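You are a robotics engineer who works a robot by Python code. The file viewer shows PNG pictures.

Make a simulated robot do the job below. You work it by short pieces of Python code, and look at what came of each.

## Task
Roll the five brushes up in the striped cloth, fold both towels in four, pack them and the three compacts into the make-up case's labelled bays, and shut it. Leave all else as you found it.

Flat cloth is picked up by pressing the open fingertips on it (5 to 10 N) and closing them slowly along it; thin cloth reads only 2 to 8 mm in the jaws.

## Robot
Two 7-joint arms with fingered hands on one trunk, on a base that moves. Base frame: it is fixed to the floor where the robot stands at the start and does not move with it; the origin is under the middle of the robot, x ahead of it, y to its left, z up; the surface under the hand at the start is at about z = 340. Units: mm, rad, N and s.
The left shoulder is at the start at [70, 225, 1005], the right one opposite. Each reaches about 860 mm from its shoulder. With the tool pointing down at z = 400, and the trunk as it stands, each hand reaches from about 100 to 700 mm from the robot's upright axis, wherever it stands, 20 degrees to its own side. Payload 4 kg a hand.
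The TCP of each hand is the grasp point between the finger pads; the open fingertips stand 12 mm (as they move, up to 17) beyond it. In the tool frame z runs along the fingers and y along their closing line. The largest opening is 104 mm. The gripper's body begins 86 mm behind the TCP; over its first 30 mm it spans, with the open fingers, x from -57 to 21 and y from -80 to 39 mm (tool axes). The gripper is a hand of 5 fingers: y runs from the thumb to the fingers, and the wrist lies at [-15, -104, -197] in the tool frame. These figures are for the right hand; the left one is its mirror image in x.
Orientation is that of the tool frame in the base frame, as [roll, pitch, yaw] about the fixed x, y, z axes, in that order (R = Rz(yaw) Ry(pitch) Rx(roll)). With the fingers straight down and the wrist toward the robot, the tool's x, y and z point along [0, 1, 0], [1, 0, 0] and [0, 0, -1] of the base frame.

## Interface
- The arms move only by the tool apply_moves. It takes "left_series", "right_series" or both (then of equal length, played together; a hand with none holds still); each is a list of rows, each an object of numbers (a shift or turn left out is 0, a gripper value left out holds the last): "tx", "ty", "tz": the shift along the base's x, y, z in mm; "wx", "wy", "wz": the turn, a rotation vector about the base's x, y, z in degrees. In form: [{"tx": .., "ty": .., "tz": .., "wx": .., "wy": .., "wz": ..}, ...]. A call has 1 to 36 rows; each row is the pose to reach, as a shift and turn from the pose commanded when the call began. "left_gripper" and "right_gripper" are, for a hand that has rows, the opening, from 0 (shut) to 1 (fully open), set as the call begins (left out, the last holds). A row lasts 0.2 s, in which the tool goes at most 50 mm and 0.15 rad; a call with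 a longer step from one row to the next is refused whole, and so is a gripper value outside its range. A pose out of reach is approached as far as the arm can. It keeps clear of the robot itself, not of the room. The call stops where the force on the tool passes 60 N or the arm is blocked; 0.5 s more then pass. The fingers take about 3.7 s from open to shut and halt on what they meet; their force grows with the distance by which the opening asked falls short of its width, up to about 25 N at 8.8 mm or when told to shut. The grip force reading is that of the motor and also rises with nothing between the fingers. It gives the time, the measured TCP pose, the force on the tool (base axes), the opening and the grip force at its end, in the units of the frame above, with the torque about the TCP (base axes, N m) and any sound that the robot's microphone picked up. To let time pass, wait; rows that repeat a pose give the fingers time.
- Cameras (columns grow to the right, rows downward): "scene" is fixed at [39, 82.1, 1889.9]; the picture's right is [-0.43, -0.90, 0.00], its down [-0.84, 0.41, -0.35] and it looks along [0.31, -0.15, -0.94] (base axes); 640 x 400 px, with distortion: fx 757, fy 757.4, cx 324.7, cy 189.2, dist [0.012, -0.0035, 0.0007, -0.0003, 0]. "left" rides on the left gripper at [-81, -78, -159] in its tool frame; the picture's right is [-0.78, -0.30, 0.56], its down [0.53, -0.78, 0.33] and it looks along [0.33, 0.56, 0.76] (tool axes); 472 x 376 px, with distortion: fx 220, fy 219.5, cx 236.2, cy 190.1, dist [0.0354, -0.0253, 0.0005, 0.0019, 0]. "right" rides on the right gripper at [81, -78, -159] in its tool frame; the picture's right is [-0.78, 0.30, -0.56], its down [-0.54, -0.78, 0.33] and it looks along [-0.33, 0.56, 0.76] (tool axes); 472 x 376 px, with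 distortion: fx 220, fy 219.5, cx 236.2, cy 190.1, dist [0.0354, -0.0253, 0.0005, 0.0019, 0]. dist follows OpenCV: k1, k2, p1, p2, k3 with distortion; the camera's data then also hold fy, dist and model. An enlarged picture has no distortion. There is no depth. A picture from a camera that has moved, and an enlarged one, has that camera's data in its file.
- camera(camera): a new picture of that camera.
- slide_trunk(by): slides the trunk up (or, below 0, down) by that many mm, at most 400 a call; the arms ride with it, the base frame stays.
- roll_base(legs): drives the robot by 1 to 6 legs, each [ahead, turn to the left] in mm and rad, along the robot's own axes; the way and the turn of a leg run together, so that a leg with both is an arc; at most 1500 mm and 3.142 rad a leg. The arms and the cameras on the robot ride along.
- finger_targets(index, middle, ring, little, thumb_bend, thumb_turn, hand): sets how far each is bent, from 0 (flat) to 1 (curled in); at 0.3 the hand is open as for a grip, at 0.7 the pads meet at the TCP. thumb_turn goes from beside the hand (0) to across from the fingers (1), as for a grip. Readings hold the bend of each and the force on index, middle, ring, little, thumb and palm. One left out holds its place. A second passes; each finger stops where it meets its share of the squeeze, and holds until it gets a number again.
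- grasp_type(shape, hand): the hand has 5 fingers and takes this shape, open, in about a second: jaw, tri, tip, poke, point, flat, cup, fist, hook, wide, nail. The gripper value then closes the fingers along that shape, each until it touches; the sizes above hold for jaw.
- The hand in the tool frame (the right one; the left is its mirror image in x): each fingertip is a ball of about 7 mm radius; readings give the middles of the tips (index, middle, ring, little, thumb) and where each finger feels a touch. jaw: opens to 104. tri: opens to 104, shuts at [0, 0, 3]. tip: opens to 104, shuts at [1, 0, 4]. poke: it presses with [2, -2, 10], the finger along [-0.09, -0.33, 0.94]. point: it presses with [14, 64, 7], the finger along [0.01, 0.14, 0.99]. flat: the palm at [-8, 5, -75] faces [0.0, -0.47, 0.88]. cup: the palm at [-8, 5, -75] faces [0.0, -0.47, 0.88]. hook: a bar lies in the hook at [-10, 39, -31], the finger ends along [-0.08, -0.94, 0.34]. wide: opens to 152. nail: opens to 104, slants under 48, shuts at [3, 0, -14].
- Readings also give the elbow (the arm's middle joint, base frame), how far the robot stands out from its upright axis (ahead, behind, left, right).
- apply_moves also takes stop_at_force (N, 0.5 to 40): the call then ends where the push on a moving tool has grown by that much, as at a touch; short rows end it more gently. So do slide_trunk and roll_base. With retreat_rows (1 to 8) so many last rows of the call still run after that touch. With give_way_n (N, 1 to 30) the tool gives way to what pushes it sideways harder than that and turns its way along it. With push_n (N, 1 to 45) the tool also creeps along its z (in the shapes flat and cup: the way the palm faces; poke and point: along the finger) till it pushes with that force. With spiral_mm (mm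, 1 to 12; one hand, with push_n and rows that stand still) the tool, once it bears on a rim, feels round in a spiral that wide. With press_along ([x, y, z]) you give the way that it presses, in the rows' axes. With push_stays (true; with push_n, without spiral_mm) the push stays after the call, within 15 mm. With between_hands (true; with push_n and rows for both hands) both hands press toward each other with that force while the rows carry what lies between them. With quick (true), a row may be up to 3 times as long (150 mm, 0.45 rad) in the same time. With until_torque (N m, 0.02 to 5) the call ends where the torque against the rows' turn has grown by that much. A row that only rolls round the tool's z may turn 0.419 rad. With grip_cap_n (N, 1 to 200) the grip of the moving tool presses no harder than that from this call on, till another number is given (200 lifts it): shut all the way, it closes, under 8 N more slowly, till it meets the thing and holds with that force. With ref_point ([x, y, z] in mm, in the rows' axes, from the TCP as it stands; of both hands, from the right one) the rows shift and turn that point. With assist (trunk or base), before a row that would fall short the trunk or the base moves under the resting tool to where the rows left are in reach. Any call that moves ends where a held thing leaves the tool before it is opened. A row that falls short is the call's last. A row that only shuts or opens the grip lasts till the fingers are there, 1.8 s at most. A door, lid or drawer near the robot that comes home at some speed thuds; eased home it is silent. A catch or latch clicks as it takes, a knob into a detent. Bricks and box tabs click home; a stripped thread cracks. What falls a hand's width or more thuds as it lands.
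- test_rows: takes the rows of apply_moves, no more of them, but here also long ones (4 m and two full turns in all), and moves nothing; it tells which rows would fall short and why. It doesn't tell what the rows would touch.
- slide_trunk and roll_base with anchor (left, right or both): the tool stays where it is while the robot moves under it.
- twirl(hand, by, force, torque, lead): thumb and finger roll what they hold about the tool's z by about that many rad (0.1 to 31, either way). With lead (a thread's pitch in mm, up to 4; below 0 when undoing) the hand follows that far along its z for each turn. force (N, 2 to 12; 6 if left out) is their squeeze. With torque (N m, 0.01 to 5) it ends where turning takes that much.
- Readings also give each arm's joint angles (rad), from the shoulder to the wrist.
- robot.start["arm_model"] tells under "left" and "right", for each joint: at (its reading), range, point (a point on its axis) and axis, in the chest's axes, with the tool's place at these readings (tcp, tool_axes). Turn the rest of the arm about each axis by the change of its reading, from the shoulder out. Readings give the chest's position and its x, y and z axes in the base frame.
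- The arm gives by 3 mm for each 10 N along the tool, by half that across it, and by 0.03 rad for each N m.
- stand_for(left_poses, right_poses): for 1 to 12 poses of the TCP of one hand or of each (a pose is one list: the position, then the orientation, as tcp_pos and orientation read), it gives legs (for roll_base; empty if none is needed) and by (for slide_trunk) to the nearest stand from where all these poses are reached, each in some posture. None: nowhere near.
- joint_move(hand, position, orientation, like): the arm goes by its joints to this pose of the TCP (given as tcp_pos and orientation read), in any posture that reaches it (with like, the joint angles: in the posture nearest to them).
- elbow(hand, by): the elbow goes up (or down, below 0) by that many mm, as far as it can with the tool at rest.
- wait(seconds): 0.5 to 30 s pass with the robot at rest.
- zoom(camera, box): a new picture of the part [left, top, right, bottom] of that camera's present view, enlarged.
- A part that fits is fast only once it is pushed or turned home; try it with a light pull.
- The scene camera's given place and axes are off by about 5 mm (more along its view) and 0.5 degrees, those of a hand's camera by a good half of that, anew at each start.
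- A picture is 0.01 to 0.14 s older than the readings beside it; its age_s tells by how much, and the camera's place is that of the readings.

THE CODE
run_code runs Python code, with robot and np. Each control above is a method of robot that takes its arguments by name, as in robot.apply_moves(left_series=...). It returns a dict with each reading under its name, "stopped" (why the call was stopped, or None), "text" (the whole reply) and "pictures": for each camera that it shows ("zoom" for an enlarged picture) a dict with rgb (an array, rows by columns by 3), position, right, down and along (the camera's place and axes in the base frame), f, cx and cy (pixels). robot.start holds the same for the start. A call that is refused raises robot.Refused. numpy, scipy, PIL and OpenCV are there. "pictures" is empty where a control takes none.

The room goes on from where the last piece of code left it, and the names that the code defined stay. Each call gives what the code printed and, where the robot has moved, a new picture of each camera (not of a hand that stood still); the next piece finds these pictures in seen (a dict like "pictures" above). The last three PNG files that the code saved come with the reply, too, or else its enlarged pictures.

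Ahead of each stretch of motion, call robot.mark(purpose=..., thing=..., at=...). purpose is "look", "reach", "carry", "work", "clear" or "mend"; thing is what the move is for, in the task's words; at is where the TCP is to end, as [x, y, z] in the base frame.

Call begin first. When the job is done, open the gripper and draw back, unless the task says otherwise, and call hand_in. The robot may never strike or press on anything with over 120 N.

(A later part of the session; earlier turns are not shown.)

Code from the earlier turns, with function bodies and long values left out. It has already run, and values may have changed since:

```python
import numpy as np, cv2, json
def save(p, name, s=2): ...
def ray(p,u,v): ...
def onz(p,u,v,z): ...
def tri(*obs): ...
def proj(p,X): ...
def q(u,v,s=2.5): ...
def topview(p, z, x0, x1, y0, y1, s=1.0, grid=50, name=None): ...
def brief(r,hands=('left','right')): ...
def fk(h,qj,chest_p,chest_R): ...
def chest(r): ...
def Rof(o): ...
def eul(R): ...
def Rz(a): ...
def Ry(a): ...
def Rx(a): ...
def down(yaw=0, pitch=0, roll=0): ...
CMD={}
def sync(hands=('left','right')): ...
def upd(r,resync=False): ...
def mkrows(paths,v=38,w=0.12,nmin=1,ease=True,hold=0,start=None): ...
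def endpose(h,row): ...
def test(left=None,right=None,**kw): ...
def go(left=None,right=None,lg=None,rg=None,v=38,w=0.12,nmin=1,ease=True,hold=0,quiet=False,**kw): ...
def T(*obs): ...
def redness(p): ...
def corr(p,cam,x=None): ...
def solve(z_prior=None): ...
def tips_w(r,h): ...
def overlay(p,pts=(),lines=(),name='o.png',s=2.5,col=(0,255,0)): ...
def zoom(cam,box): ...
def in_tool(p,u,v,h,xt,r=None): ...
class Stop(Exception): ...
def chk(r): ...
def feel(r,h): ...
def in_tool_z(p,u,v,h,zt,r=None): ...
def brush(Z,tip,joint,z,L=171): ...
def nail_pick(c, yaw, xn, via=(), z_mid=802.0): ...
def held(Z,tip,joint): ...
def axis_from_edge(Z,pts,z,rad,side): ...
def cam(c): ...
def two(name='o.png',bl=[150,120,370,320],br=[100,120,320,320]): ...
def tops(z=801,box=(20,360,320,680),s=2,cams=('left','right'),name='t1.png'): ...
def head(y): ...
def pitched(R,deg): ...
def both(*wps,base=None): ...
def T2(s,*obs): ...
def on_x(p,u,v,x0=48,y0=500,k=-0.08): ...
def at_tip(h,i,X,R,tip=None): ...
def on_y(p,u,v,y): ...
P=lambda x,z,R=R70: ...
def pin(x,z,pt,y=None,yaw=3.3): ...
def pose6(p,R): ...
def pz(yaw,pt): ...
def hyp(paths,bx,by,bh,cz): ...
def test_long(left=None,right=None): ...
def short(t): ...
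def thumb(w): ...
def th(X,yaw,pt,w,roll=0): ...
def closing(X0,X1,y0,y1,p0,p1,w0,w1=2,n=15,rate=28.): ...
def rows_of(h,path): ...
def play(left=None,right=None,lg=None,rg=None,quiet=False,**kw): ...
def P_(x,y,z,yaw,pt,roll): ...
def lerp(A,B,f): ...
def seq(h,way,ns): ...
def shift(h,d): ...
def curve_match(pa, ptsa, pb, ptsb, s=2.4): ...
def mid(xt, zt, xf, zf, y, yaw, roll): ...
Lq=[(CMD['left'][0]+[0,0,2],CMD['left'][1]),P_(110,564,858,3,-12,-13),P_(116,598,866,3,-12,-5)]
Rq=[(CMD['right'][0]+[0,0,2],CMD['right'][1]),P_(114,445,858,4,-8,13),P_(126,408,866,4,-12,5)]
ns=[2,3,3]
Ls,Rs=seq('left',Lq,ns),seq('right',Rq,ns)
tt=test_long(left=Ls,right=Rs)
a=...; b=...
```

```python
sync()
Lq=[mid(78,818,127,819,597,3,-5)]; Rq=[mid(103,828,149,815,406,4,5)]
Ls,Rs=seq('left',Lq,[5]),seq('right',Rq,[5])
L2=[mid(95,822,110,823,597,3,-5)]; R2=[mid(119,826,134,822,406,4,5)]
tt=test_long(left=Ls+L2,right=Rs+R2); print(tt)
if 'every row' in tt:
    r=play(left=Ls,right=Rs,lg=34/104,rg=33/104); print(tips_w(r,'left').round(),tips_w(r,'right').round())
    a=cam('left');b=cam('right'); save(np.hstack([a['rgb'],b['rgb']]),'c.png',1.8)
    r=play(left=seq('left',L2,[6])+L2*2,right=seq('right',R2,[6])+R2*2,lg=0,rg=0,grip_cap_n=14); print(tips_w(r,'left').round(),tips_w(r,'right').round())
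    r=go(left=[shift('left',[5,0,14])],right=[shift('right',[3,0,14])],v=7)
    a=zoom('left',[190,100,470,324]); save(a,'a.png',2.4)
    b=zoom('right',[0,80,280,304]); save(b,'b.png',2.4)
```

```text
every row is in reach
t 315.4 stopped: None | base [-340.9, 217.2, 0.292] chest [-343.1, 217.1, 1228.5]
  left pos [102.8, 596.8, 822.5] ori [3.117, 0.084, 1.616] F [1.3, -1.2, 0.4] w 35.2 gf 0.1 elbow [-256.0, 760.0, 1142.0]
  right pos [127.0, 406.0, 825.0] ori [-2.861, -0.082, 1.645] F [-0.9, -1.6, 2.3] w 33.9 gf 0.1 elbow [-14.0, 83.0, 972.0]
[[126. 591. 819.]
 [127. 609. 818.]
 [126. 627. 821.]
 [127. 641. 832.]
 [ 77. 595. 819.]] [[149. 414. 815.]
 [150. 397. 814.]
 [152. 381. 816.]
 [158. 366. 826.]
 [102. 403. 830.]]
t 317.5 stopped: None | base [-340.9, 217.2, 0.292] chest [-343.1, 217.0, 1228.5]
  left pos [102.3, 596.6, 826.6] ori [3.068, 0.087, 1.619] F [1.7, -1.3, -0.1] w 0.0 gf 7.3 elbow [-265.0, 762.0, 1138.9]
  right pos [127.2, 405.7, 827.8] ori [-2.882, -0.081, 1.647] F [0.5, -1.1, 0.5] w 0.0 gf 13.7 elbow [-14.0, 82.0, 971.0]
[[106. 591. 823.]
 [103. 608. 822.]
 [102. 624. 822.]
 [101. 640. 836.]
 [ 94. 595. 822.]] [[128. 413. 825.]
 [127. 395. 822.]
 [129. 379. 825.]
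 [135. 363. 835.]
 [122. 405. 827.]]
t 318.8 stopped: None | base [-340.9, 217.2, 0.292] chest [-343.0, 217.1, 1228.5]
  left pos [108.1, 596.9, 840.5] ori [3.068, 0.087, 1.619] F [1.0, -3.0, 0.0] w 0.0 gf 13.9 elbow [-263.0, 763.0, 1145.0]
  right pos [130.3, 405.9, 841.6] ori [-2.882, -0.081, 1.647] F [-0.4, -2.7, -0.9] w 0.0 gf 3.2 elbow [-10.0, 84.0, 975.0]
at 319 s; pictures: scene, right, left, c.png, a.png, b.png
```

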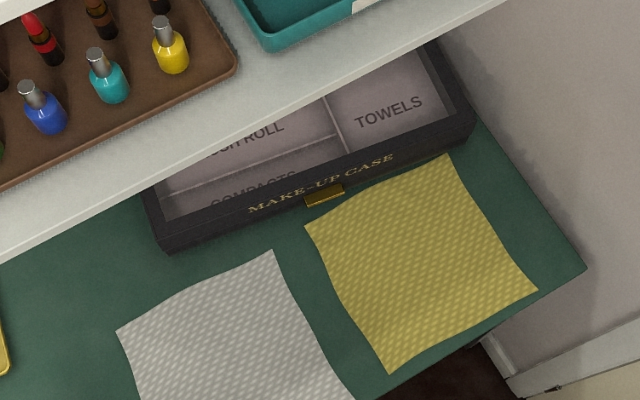

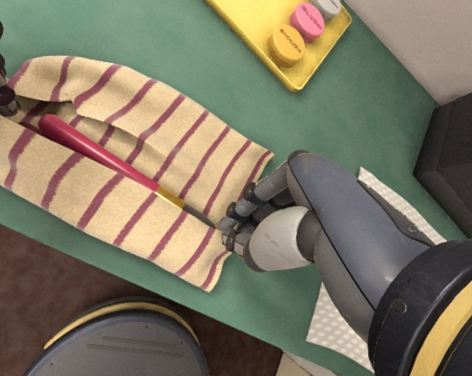

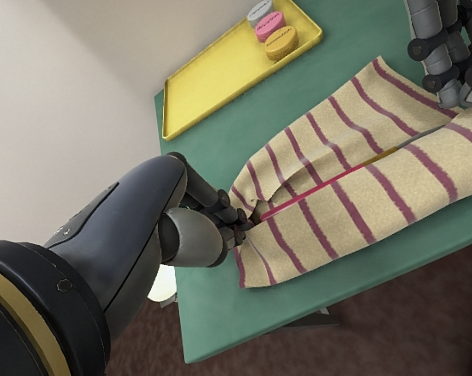

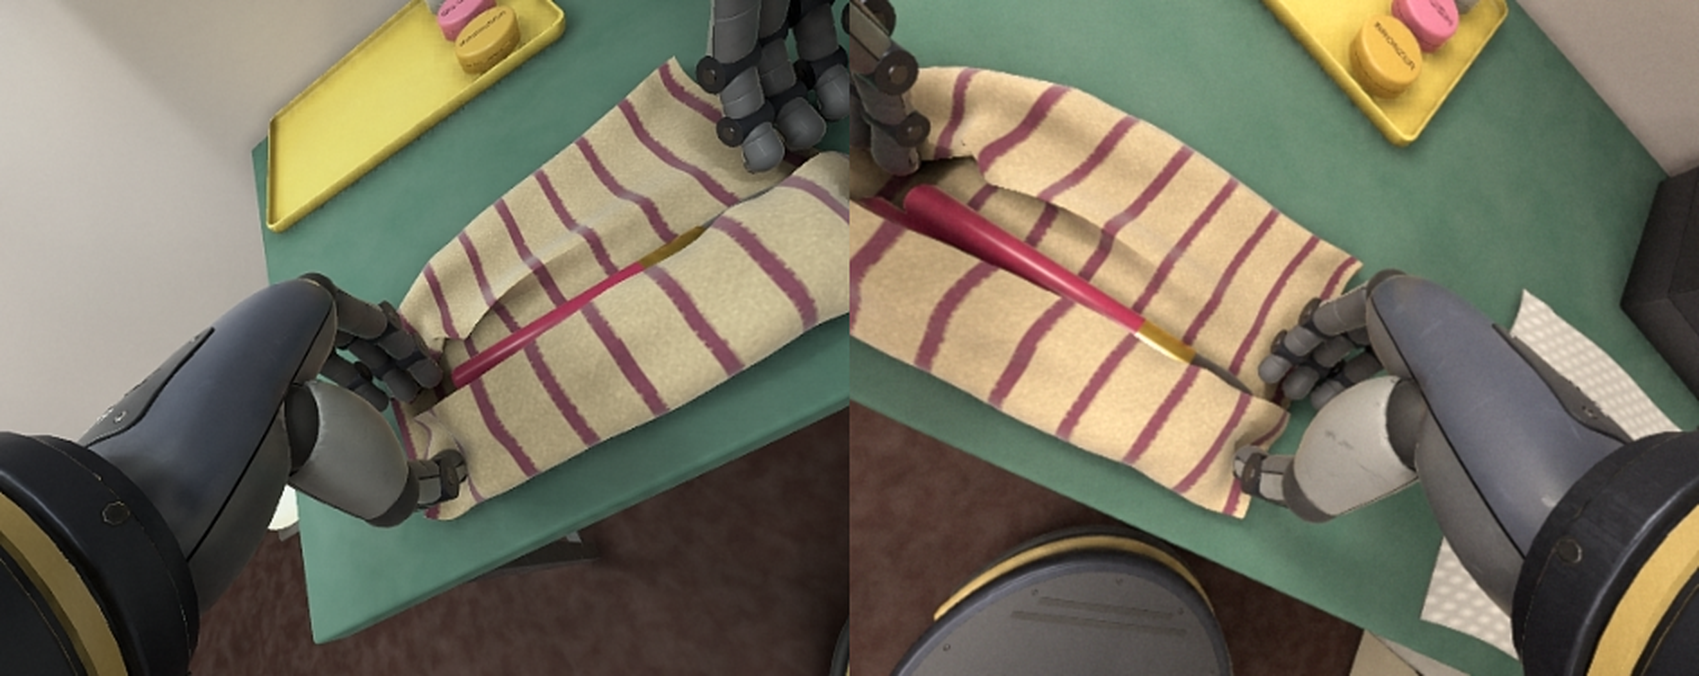

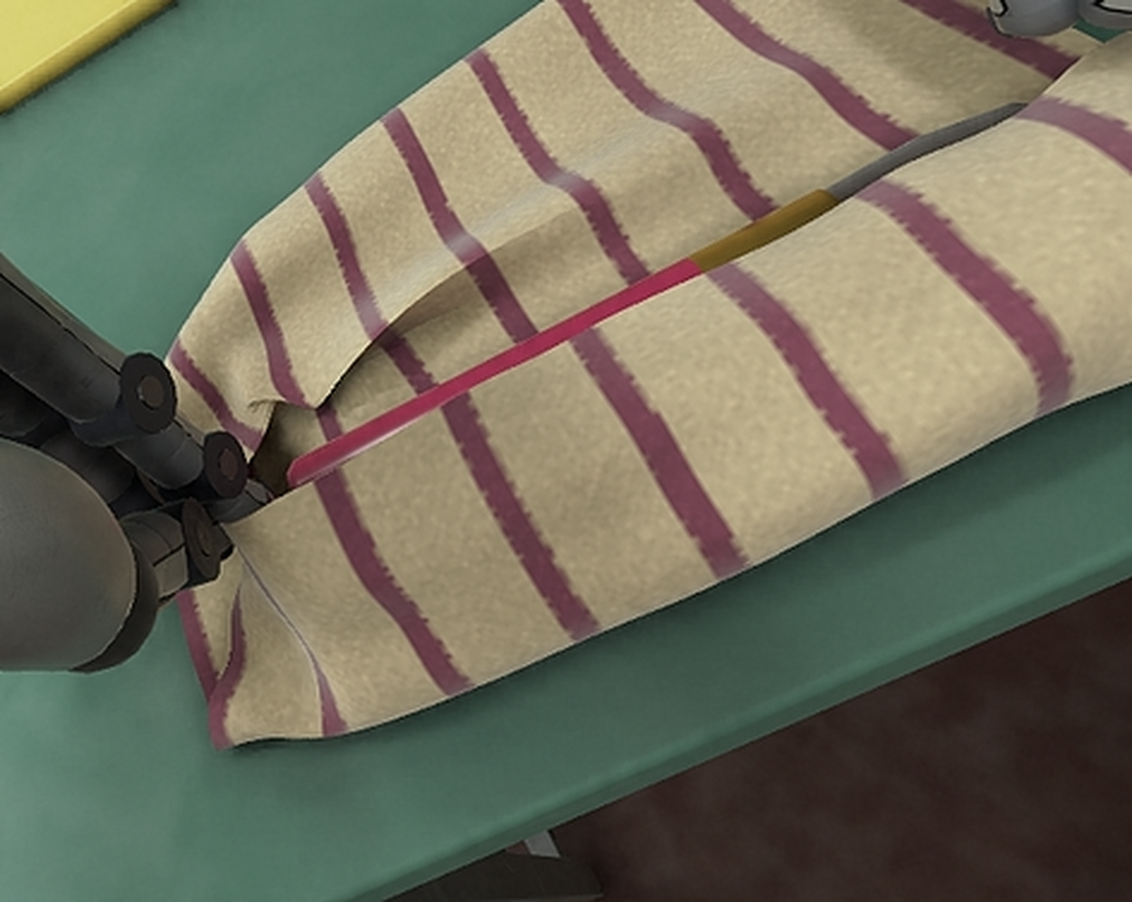

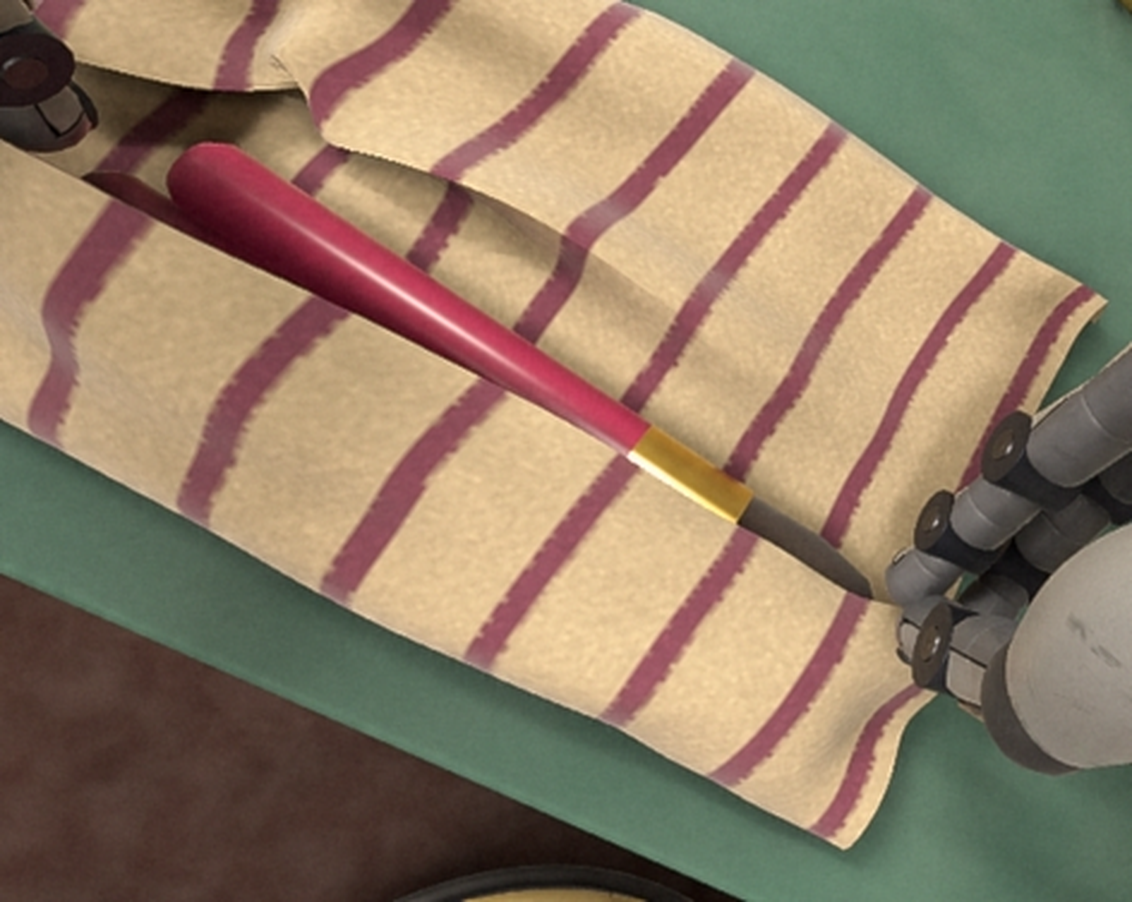

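```python
for nm,pa,pb in [('s6e',(326,478),(130,210)),('s5e',(456,398),(330,305)),('s4e',(585,335),(492,385)),('s3e',(725,268),(622,460)),('s2e',(878,187),(745,532)),('s1e',(1032,105),(855,598)),('ferr',(697,263),(648,432)),('hend',(296,470),(195,165))]:
    print(nm,T2(2.4,(a,*pa),(b,*pb)))
a=zoom('left',[370,85,470,185]); save(a,'a.png',2.2)
b=zoom('right',[160,190,260,290]); save(b,'b.png',2.2)
```

```text
s6e (array([106.7, 564.3, 839.1]), [0.1, 0.1])
s5e (array([112. , 533.8, 836.2]), [0.4, 0.4])
s4e (array([117.2, 505.9, 827.2]), [0.9, 0.9])
s3e (array([119.4, 477.2, 823.6]), [1.6, 1.6])
s2e (array([121.5, 447.1, 822.1]), [1.7, 1.7])
s1e (array([124. , 417.4, 819.1]), [1.2, 1.2])
ferr (array([130. , 477.4, 811. ]), [1.2, 1.2])
hend (array([122.7, 575.4, 817.6]), [0.8, 0.8])
at 320 s; pictures: a.png, b.png
```

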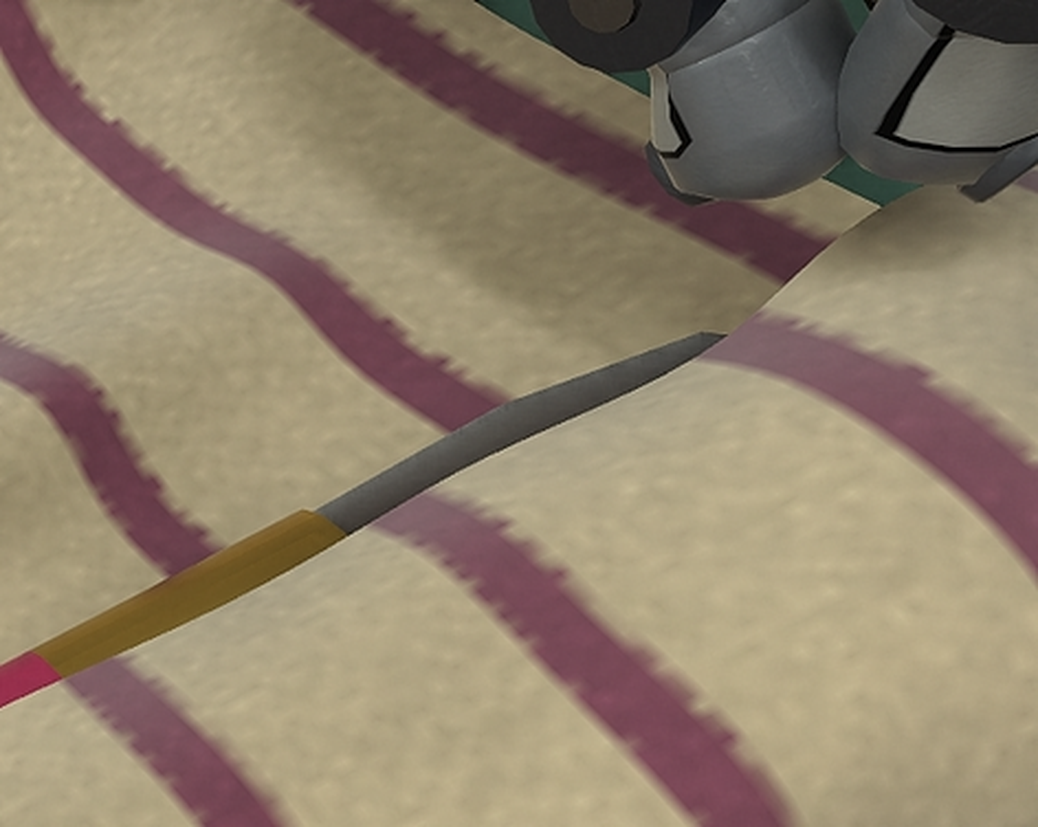

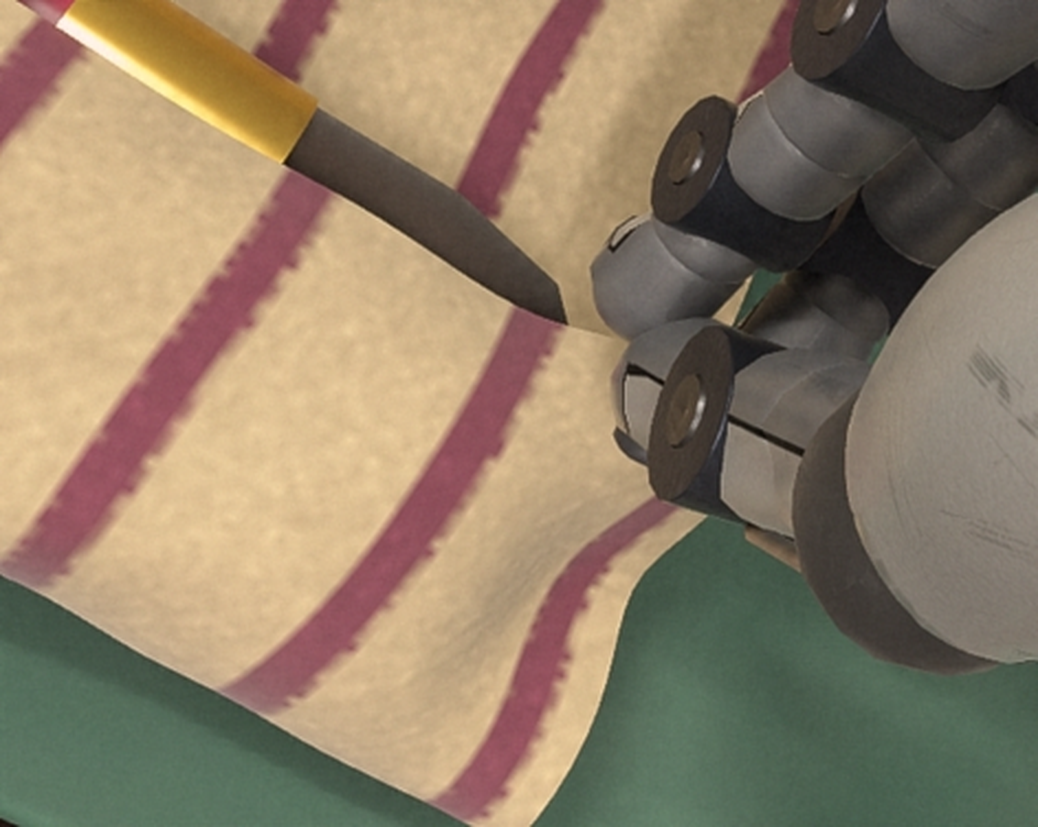

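```python
Rq=[P_(120,403,846,4,-8,5),P_(118,403,846,4,-6,5),mid(93,820,142,815,402,4,5)]
r=play(right=seq('right',Rq,[2,3,3]),rg=34/104); print(tips_w(r,'right').round())
R2=[mid(109,819,124,818,402,4,5)]
r=play(right=seq('right',R2,[6])+R2*2,rg=0,grip_cap_n=14); print(tips_w(r,'right').round())
r=go(right=[shift('right',[8,0,20])],v=7)
a=zoom('left',[190,80,470,304]); save(a,'a.png',2.4)
b=zoom('right',[0,80,280,304]); save(b,'b.png',2.4)
```

```text
t 321.8 stopped: None | base [-340.9, 217.2, 0.292] chest [-343.1, 217.2, 1228.5]
  right pos [117.6, 401.5, 821.0] ori [-3.035, -0.078, 1.639] F [-0.5, -0.4, 2.5] w 31.7 gf 0.1 elbow [-27.0, 68.0, 959.0]
[[141. 410. 815.]
 [143. 393. 813.]
 [143. 375. 817.]
 [149. 362. 826.]
 [ 92. 399. 820.]]
t 323.9 stopped: None | base [-340.9, 217.2, 0.292] chest [-343.1, 217.0, 1228.5]
  right pos [116.6, 402.0, 822.7] ori [-3.075, -0.082, 1.642] F [1.3, -1.5, 0.5] w 0.0 gf 6.6 elbow [-29.0, 66.0, 957.0]
[[121. 409. 818.]
 [120. 391. 816.]
 [119. 374. 820.]
 [122. 359. 831.]
 [110. 402. 819.]]
t 325.3 stopped: None | base [-340.9, 217.2, 0.292] chest [-343.1, 217.0, 1229.2]
  right pos [124.3, 402.3, 842.0] ori [-3.073, -0.082, 1.642] F [-1.4, -2.3, -1.0] w 0.0 gf 9.0 elbow [-19.0, 69.0, 965.0]
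at 325 s; pictures: scene, right, a.png, b.png
```

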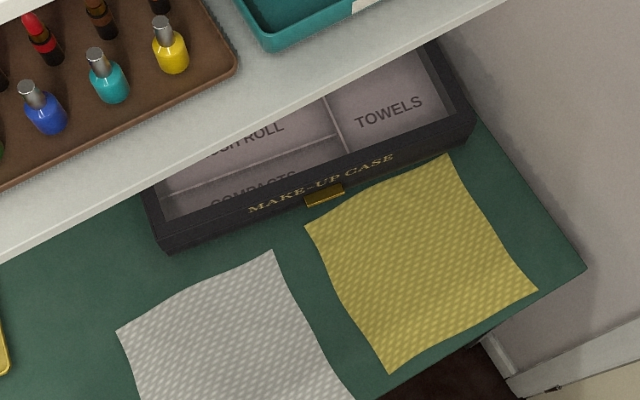

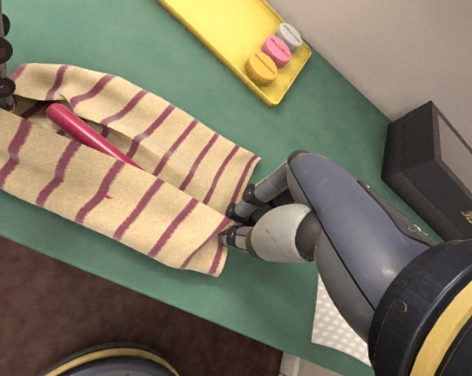

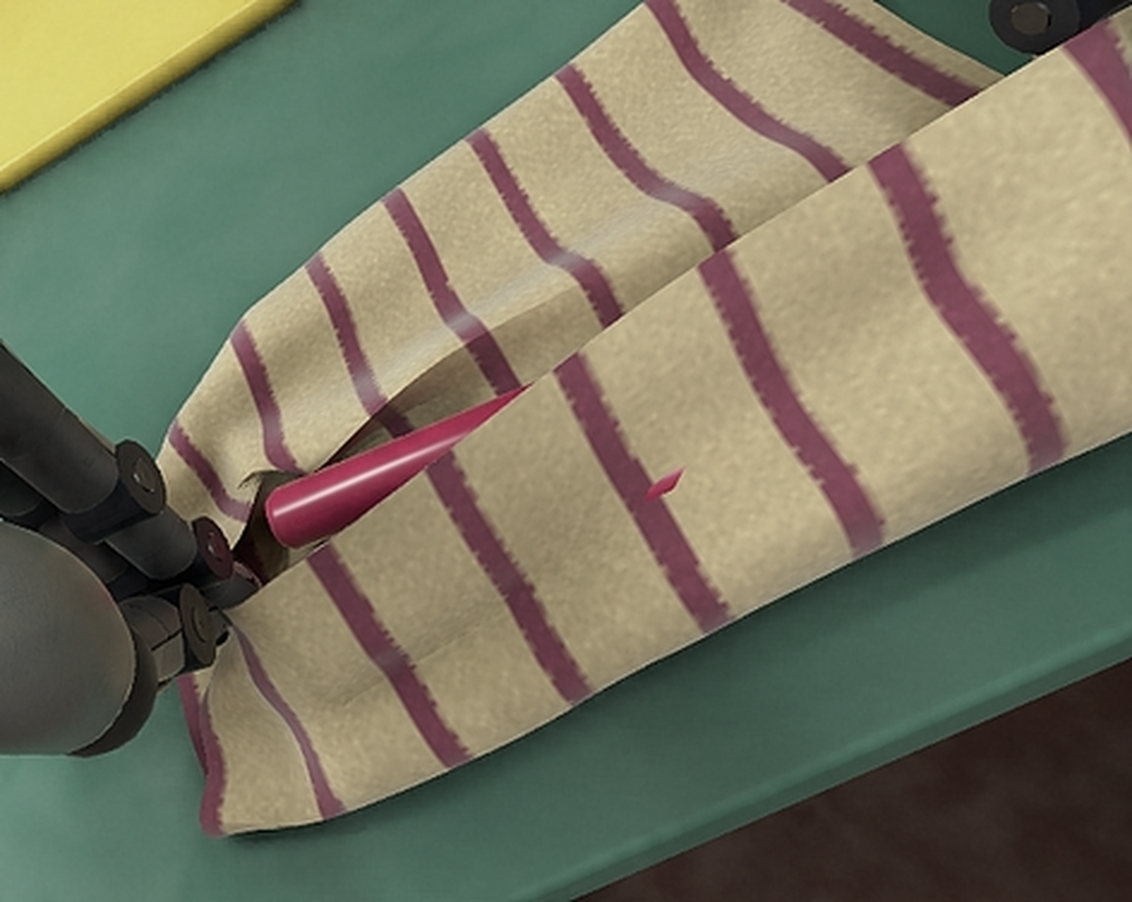

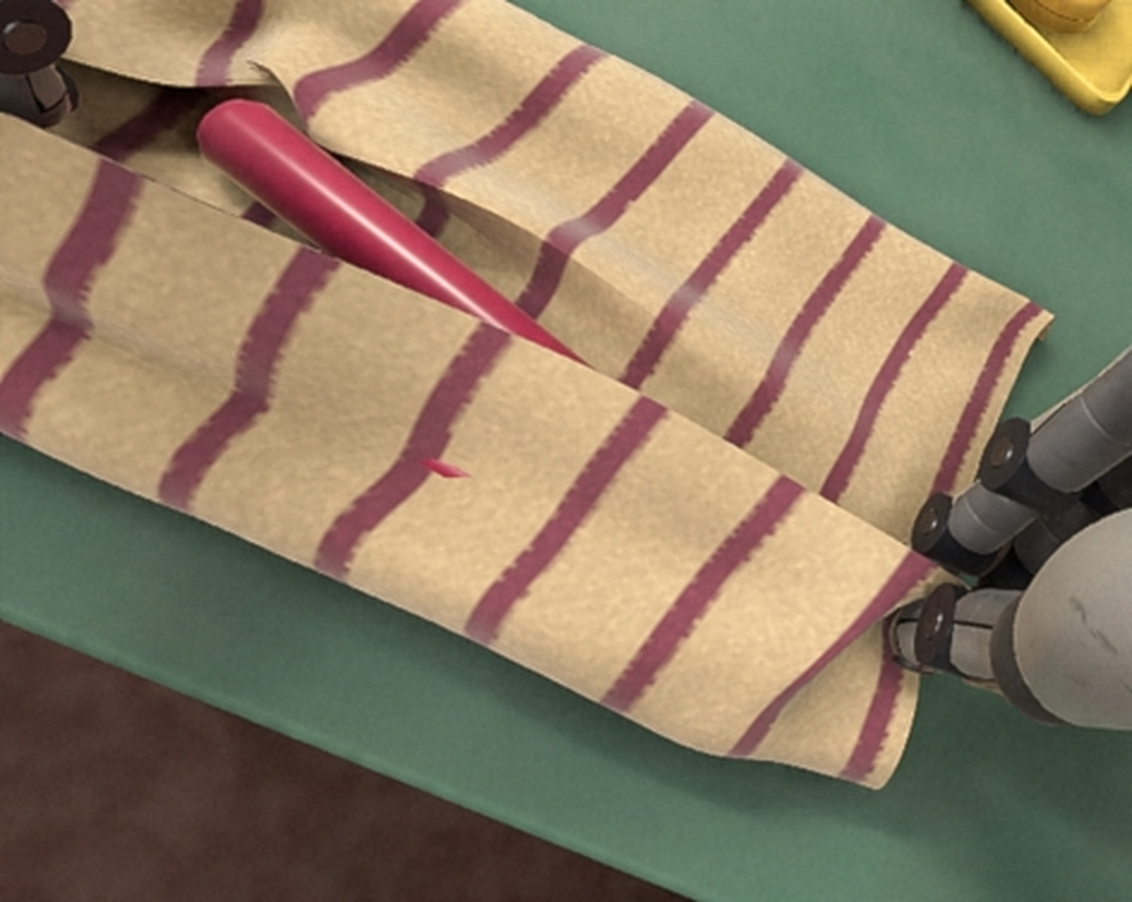

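```python
Lq=[P_(130,597,843,3,-12,-5),P_(156,597,838,3,-25,-5)]; Rq=[P_(143,403,845,4,-14,5),P_(164,404,841,4,-25,5)]
print(test_long(left=Lq,right=Rq))
robot.mark(purpose='work',thing='striped cloth',at=Lq[-1][0].tolist())
r=go(left=Lq,right=Rq,v=7)
a=zoom('left',[190,80,470,304]); save(a,'a.png',2.4)
b=zoom('right',[0,80,280,304]); save(b,'b.png',2.4)
ps=tops(812,(20,300,340,680),2.5)
```

```text
every row is in reach
t 327.6 stopped: None | base [-340.9, 217.2, 0.292] chest [-343.0, 217.1, 1229.9]
  left pos [156.6, 595.9, 838.4] ori [-2.709, 0.086, 1.619] F [0.7, -1.8, -2.0] w 0.0 gf 14.2 elbow [-141.0, 707.0, 1159.0]
  right pos [164.1, 404.1, 841.7] ori [-2.709, -0.084, 1.642] F [-1.2, -1.4, 1.0] w 0.0 gf 13.4 elbow [10.0, 102.0, 999.0]
at 328 s; pictures: scene, right, left, a.png, b.png, t1.png
```

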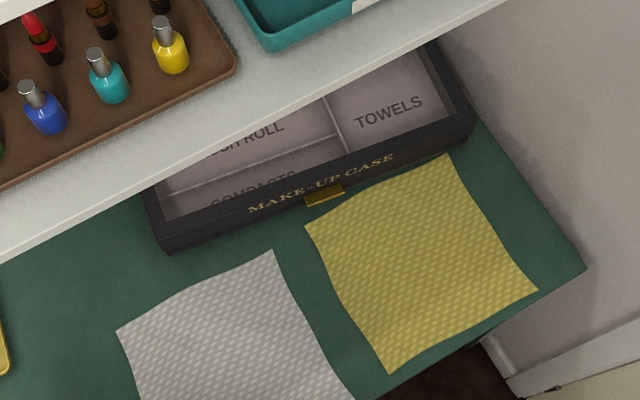

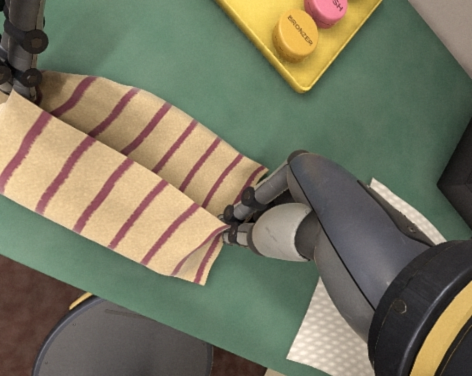

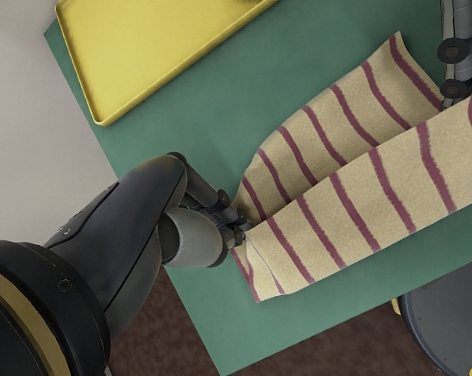

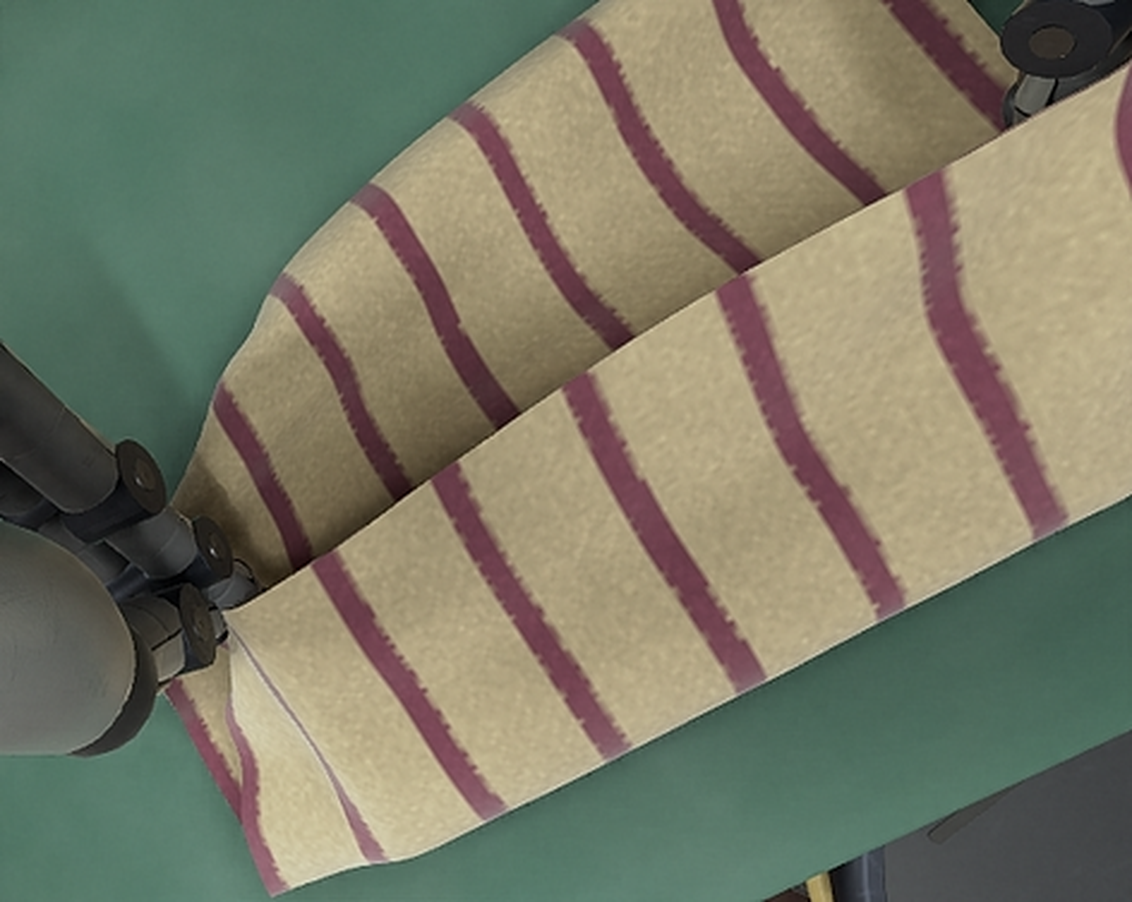

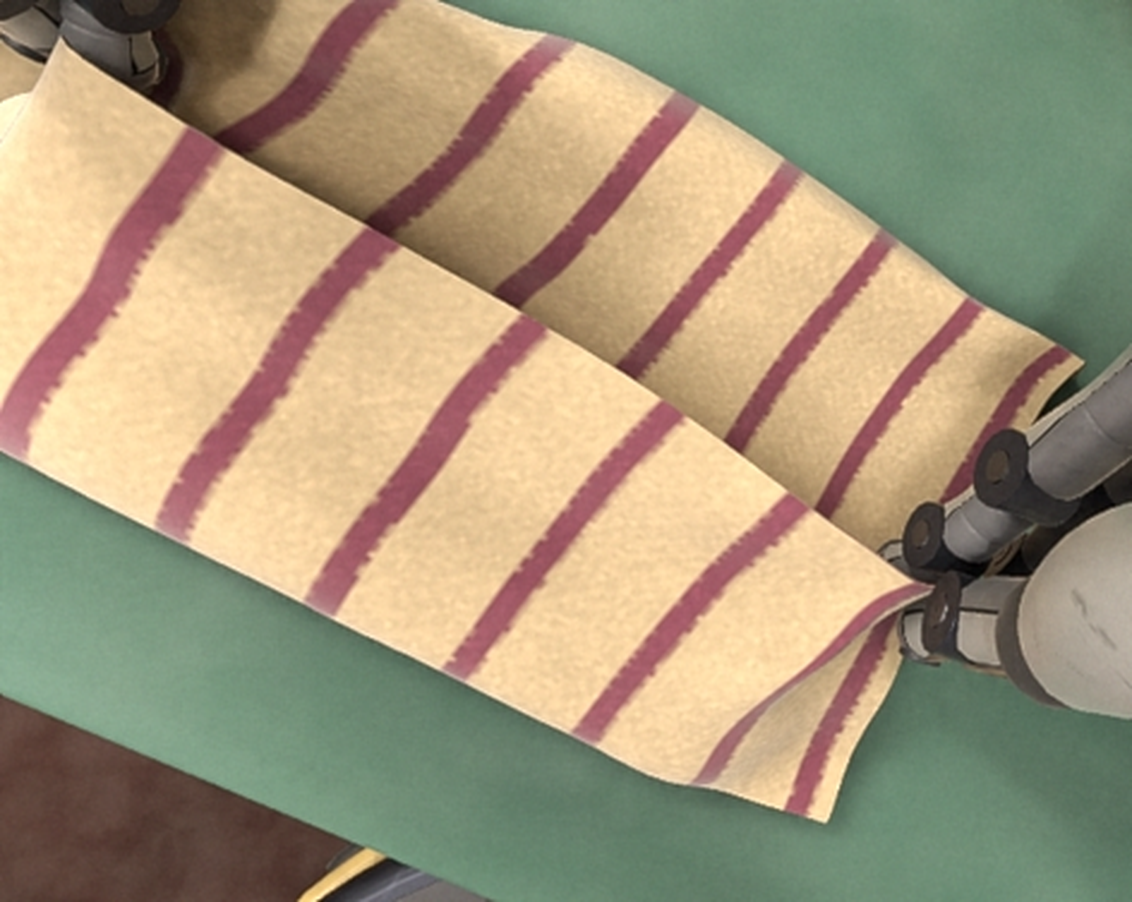

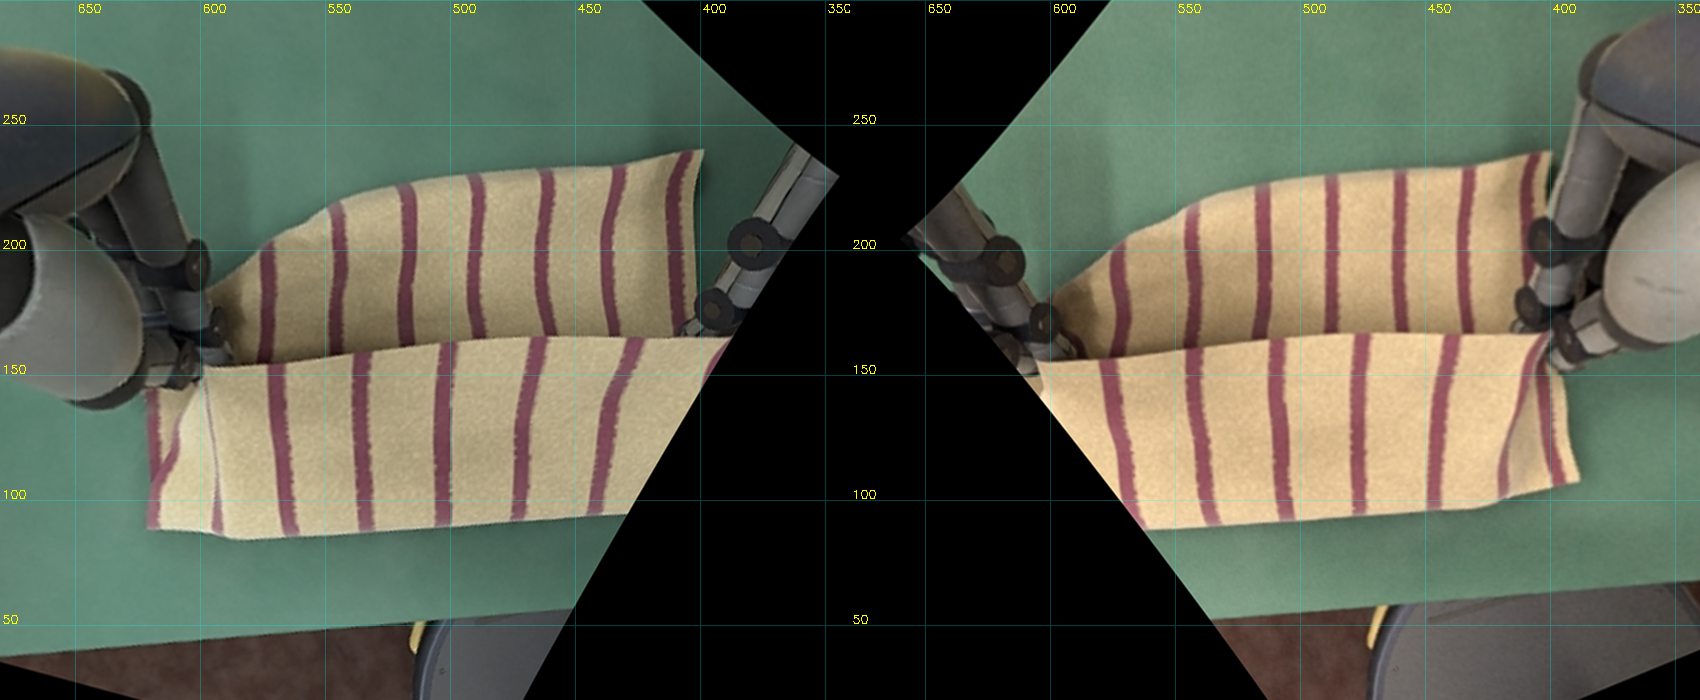

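```python
Lq=[P_(163,597,824,3,-33,-5)]; Rq=[P_(169,404,828,4,-33,5)]
r=go(left=Lq,right=Rq,v=6); print(tips_w(r,'left').round(),tips_w(r,'right').round())
a=zoom('left',[200,80,470,296]); save(a,'a.png',2.4)
b=zoom('right',[0,70,280,294]); save(b,'b.png',2.4)
```

```text
t 329.1 stopped: None | base [-340.9, 217.2, 0.292] chest [-343.1, 216.9, 1229.0]
  left pos [163.3, 596.4, 824.2] ori [-2.575, 0.084, 1.622] F [1.5, 0.4, -1.7] w 0.0 gf 13.7 elbow [-111.0, 676.0, 1147.0]
  right pos [168.4, 404.5, 827.5] ori [-2.565, -0.086, 1.647] F [0.1, -1.0, 0.9] w 0.0 gf 13.6 elbow [25.0, 111.0, 1017.0]
[[163. 590. 820.]
 [162. 608. 820.]
 [161. 624. 820.]
 [169. 640. 830.]
 [164. 599. 823.]] [[168. 416. 823.]
 [167. 392. 821.]
 [171. 377. 825.]
 [180. 362. 833.]
 [163. 402. 826.]]
at 329 s; pictures: scene, right, left, a.png, b.png
```

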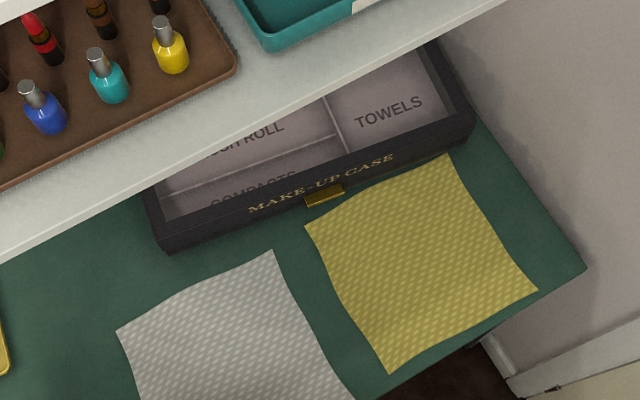

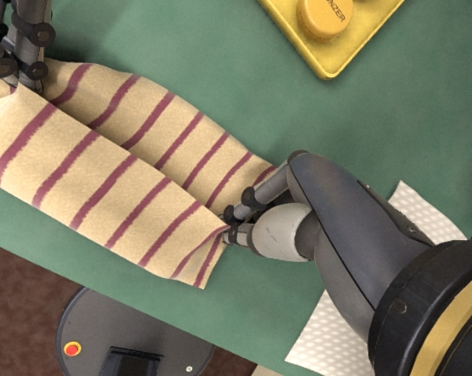

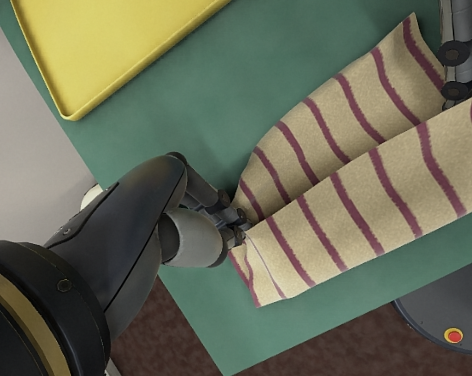

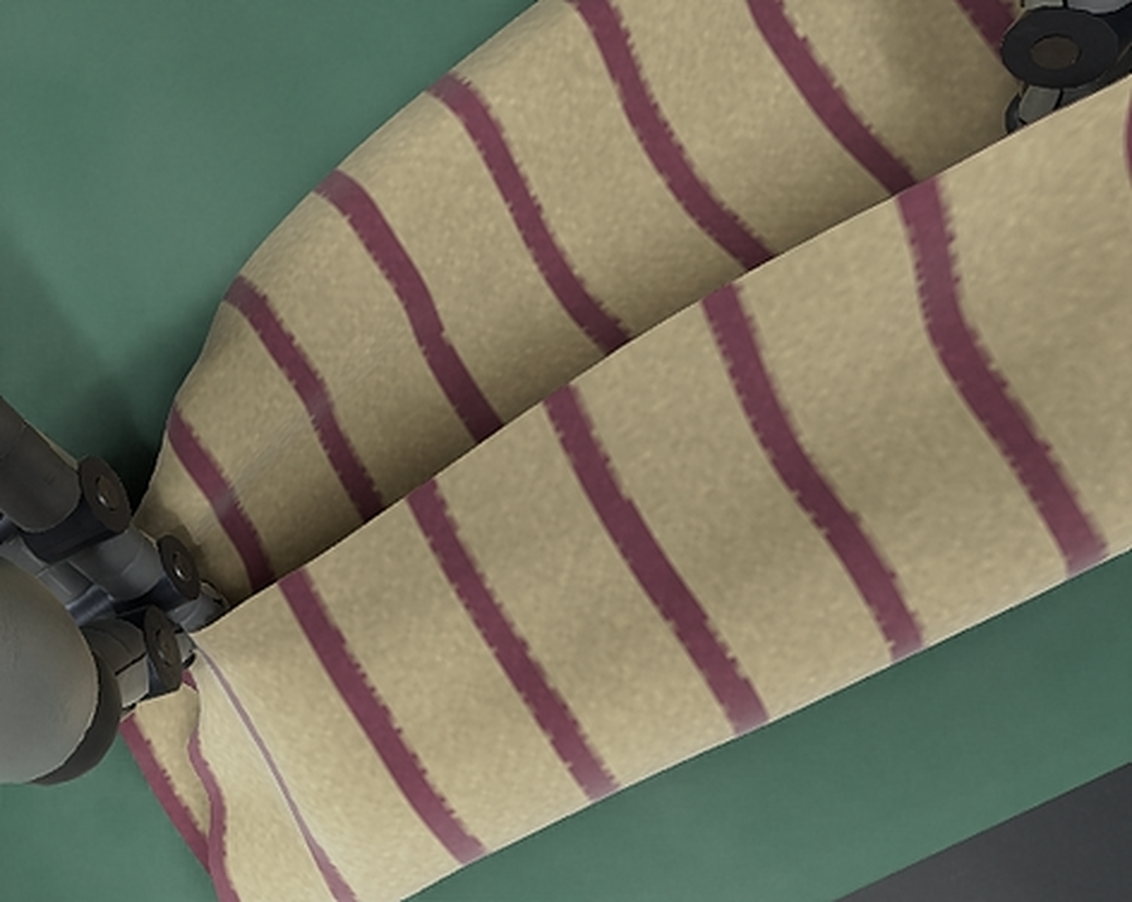

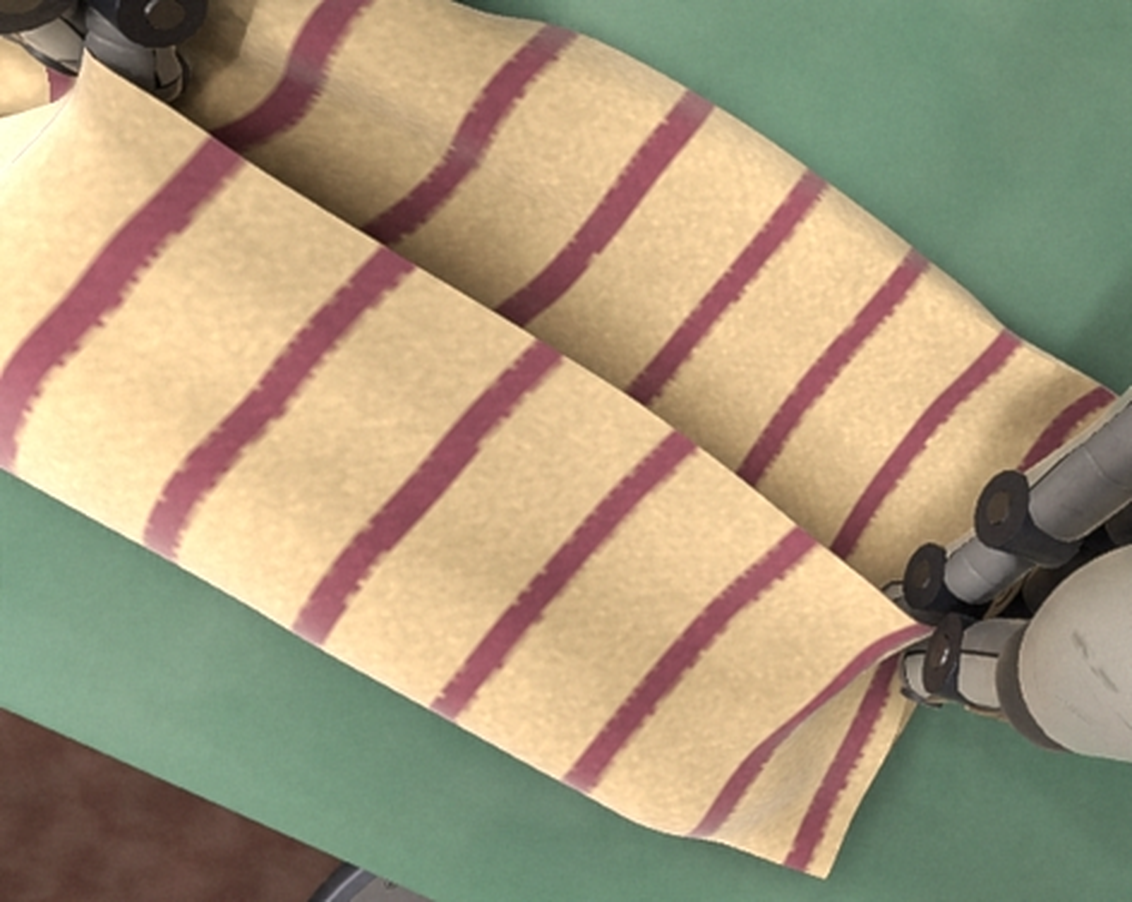

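```python
print('s5',curve_match(a,[(421,486),(455,555),(500,635),(555,715),(600,790)],b,[(400,257),(340,310),(280,380),(210,460),(170,515),(162,548)]))
print('s4',curve_match(a,[(557,394),(600,470),(650,555),(705,640),(750,722)],b,[(548,350),(490,410),(420,490),(350,570),(312,635)]))
print('s3',curve_match(a,[(718,292),(750,370),(795,460),(855,550),(907,650)],b,[(685,440),(625,495),(560,570),(490,655),(445,710)]))
print('s2',curve_match(a,[(917,190),(940,290),(975,380),(1035,470),(1087,562)],b,[(805,537),(750,585),(690,645),(625,720),(580,783)]))
print('far s4',curve_match(a,[(330,183),(375,240),(420,315),(455,385),(487,430)],b,[(700,100),(660,155),(610,220),(565,275),(515,315)]))
print('far s5',curve_match(a,[(235,287),(280,345),(320,405),(345,465),(368,512)],b,[(560,35),(510,90),(470,145),(430,200),(385,238)]))
print('far s6',curve_match(a,[(175,420),(215,485),(240,535),(262,580)],b,[(350,5),(315,55),(295,95),(235,138)]))
print('far s2',curve_match(a,[(590,8),(635,110),(690,195),(762,258)],b,[(918,258),(860,330),(800,405),(748,478)]))
```

```text
s5 [([164.0, 534.0, 824.0], 0.1), ([150.0, 535.0, 825.0], 0.1), ([132.0, 535.0, 824.0], 0.1), ([115.0, 534.0, 827.0], 0.1), ([95.0, 534.0, 818.0], 1.2)]
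s4 [([167.0, 504.0, 825.0], 0.1), ([152.0, 505.0, 827.0], 0.2), ([134.0, 505.0, 827.0], 0.0), ([117.0, 505.0, 830.0], 0.0), ([98.0, 505.0, 821.0], 1.2)]
s3 [([170.0, 474.0, 830.0], 0.0), ([155.0, 476.0, 830.0], 0.0), ([137.0, 477.0, 827.0], 0.1), ([120.0, 477.0, 829.0], 0.1), ([100.0, 477.0, 825.0], 1.3)]
s2 [([169.0, 445.0, 838.0], 0.1), ([153.0, 447.0, 832.0], 0.1), ([136.0, 448.0, 829.0], 0.1), ([120.0, 450.0, 832.0], 0.1), ([102.0, 448.0, 827.0], 1.3)]
far s4 [([229.0, 517.0, 799.0], 0.0), ([213.0, 516.0, 802.0], 0.0), ([194.0, 516.0, 799.0], 0.1), ([177.0, 517.0, 797.0], 0.1), ([167.0, 517.0, 807.0], 1.4)]
far s5 [([221.0, 547.0, 797.0], 0.1), ([204.0, 544.0, 805.0], 0.0), ([188.0, 544.0, 804.0], 0.0), ([173.0, 547.0, 795.0], 0.0), ([163.0, 547.0, 797.0], 1.4)]
far s6 [([199.0, 572.0, 811.0], 2.2), ([185.0, 573.0, 807.0], 0.0), ([172.0, 575.0, 801.0], 0.0), ([162.0, 575.0, 805.0], 1.4)]
far s2 [([228.0, 460.0, 808.0], 0.0), ([207.0, 459.0, 798.0], 0.1), ([186.0, 459.0, 797.0], 0.0), ([170.0, 459.0, 811.0], 0.8)]
at 329 s; pictures: none, as the robot has not moved
```

```python
Lq=[P_(165,597,826,3,-33,-5),P_(173,597,833,3,-33,-5),P_(178,594,860,3,-22,-7),P_(128,555,868,3,0,-15)]
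Rq=[P_(171,404,830,4,-33,5),P_(182,404,835,4,-33,5),P_(188,407,862,4,-22,7),P_(135,441,868,4,0,15)]
ns=[2,2,3,6]
Ls,Rs=seq('left',Lq,ns),seq('right',Rq,ns)
tt=test_long(left=Ls,right=Rs); print(tt)
if 'every row' in tt:
    robot.mark(purpose='work',thing='striped cloth',at=Lq[-1][0].tolist())
    r=play(left=Ls,right=Rs,lg=74/104,rg=74/104); print(tips_w(r,'left').round(),tips_w(r,'right').round())
    a=zoom('left',[190,120,470,344]); save(a,'a.png',2.4)
    b=zoom('right',[0,120,280,344]); save(b,'b.png',2.4)
    ps=tops(815,(20,300,340,680),2.5)
```

```text
every row is in reach
t 332.4 stopped: None | base [-340.9, 217.2, 0.292] chest [-342.5, 217.1, 1228.8]
  left pos [128.4, 554.9, 868.3] ori [3.138, 0.258, 1.62] F [-0.2, -2.0, -0.9] w 74.4 gf 0.0 elbow [-235.0, 758.0, 1159.0]
  right pos [135.0, 441.3, 867.7] ori [3.14, -0.255, 1.643] F [0.4, -2.7, 1.0] w 71.9 gf 0.0 elbow [-11.0, 74.0, 971.0]
[[172. 550. 867.]
 [173. 567. 862.]
 [172. 584. 862.]
 [171. 600. 871.]
 [ 85. 552. 865.]] [[179. 451. 865.]
 [181. 435. 861.]
 [182. 418. 860.]
 [184. 400. 871.]
 [ 90. 439. 865.]]
at 332 s; pictures: scene, right, left, a.png, b.png, t1.png
```

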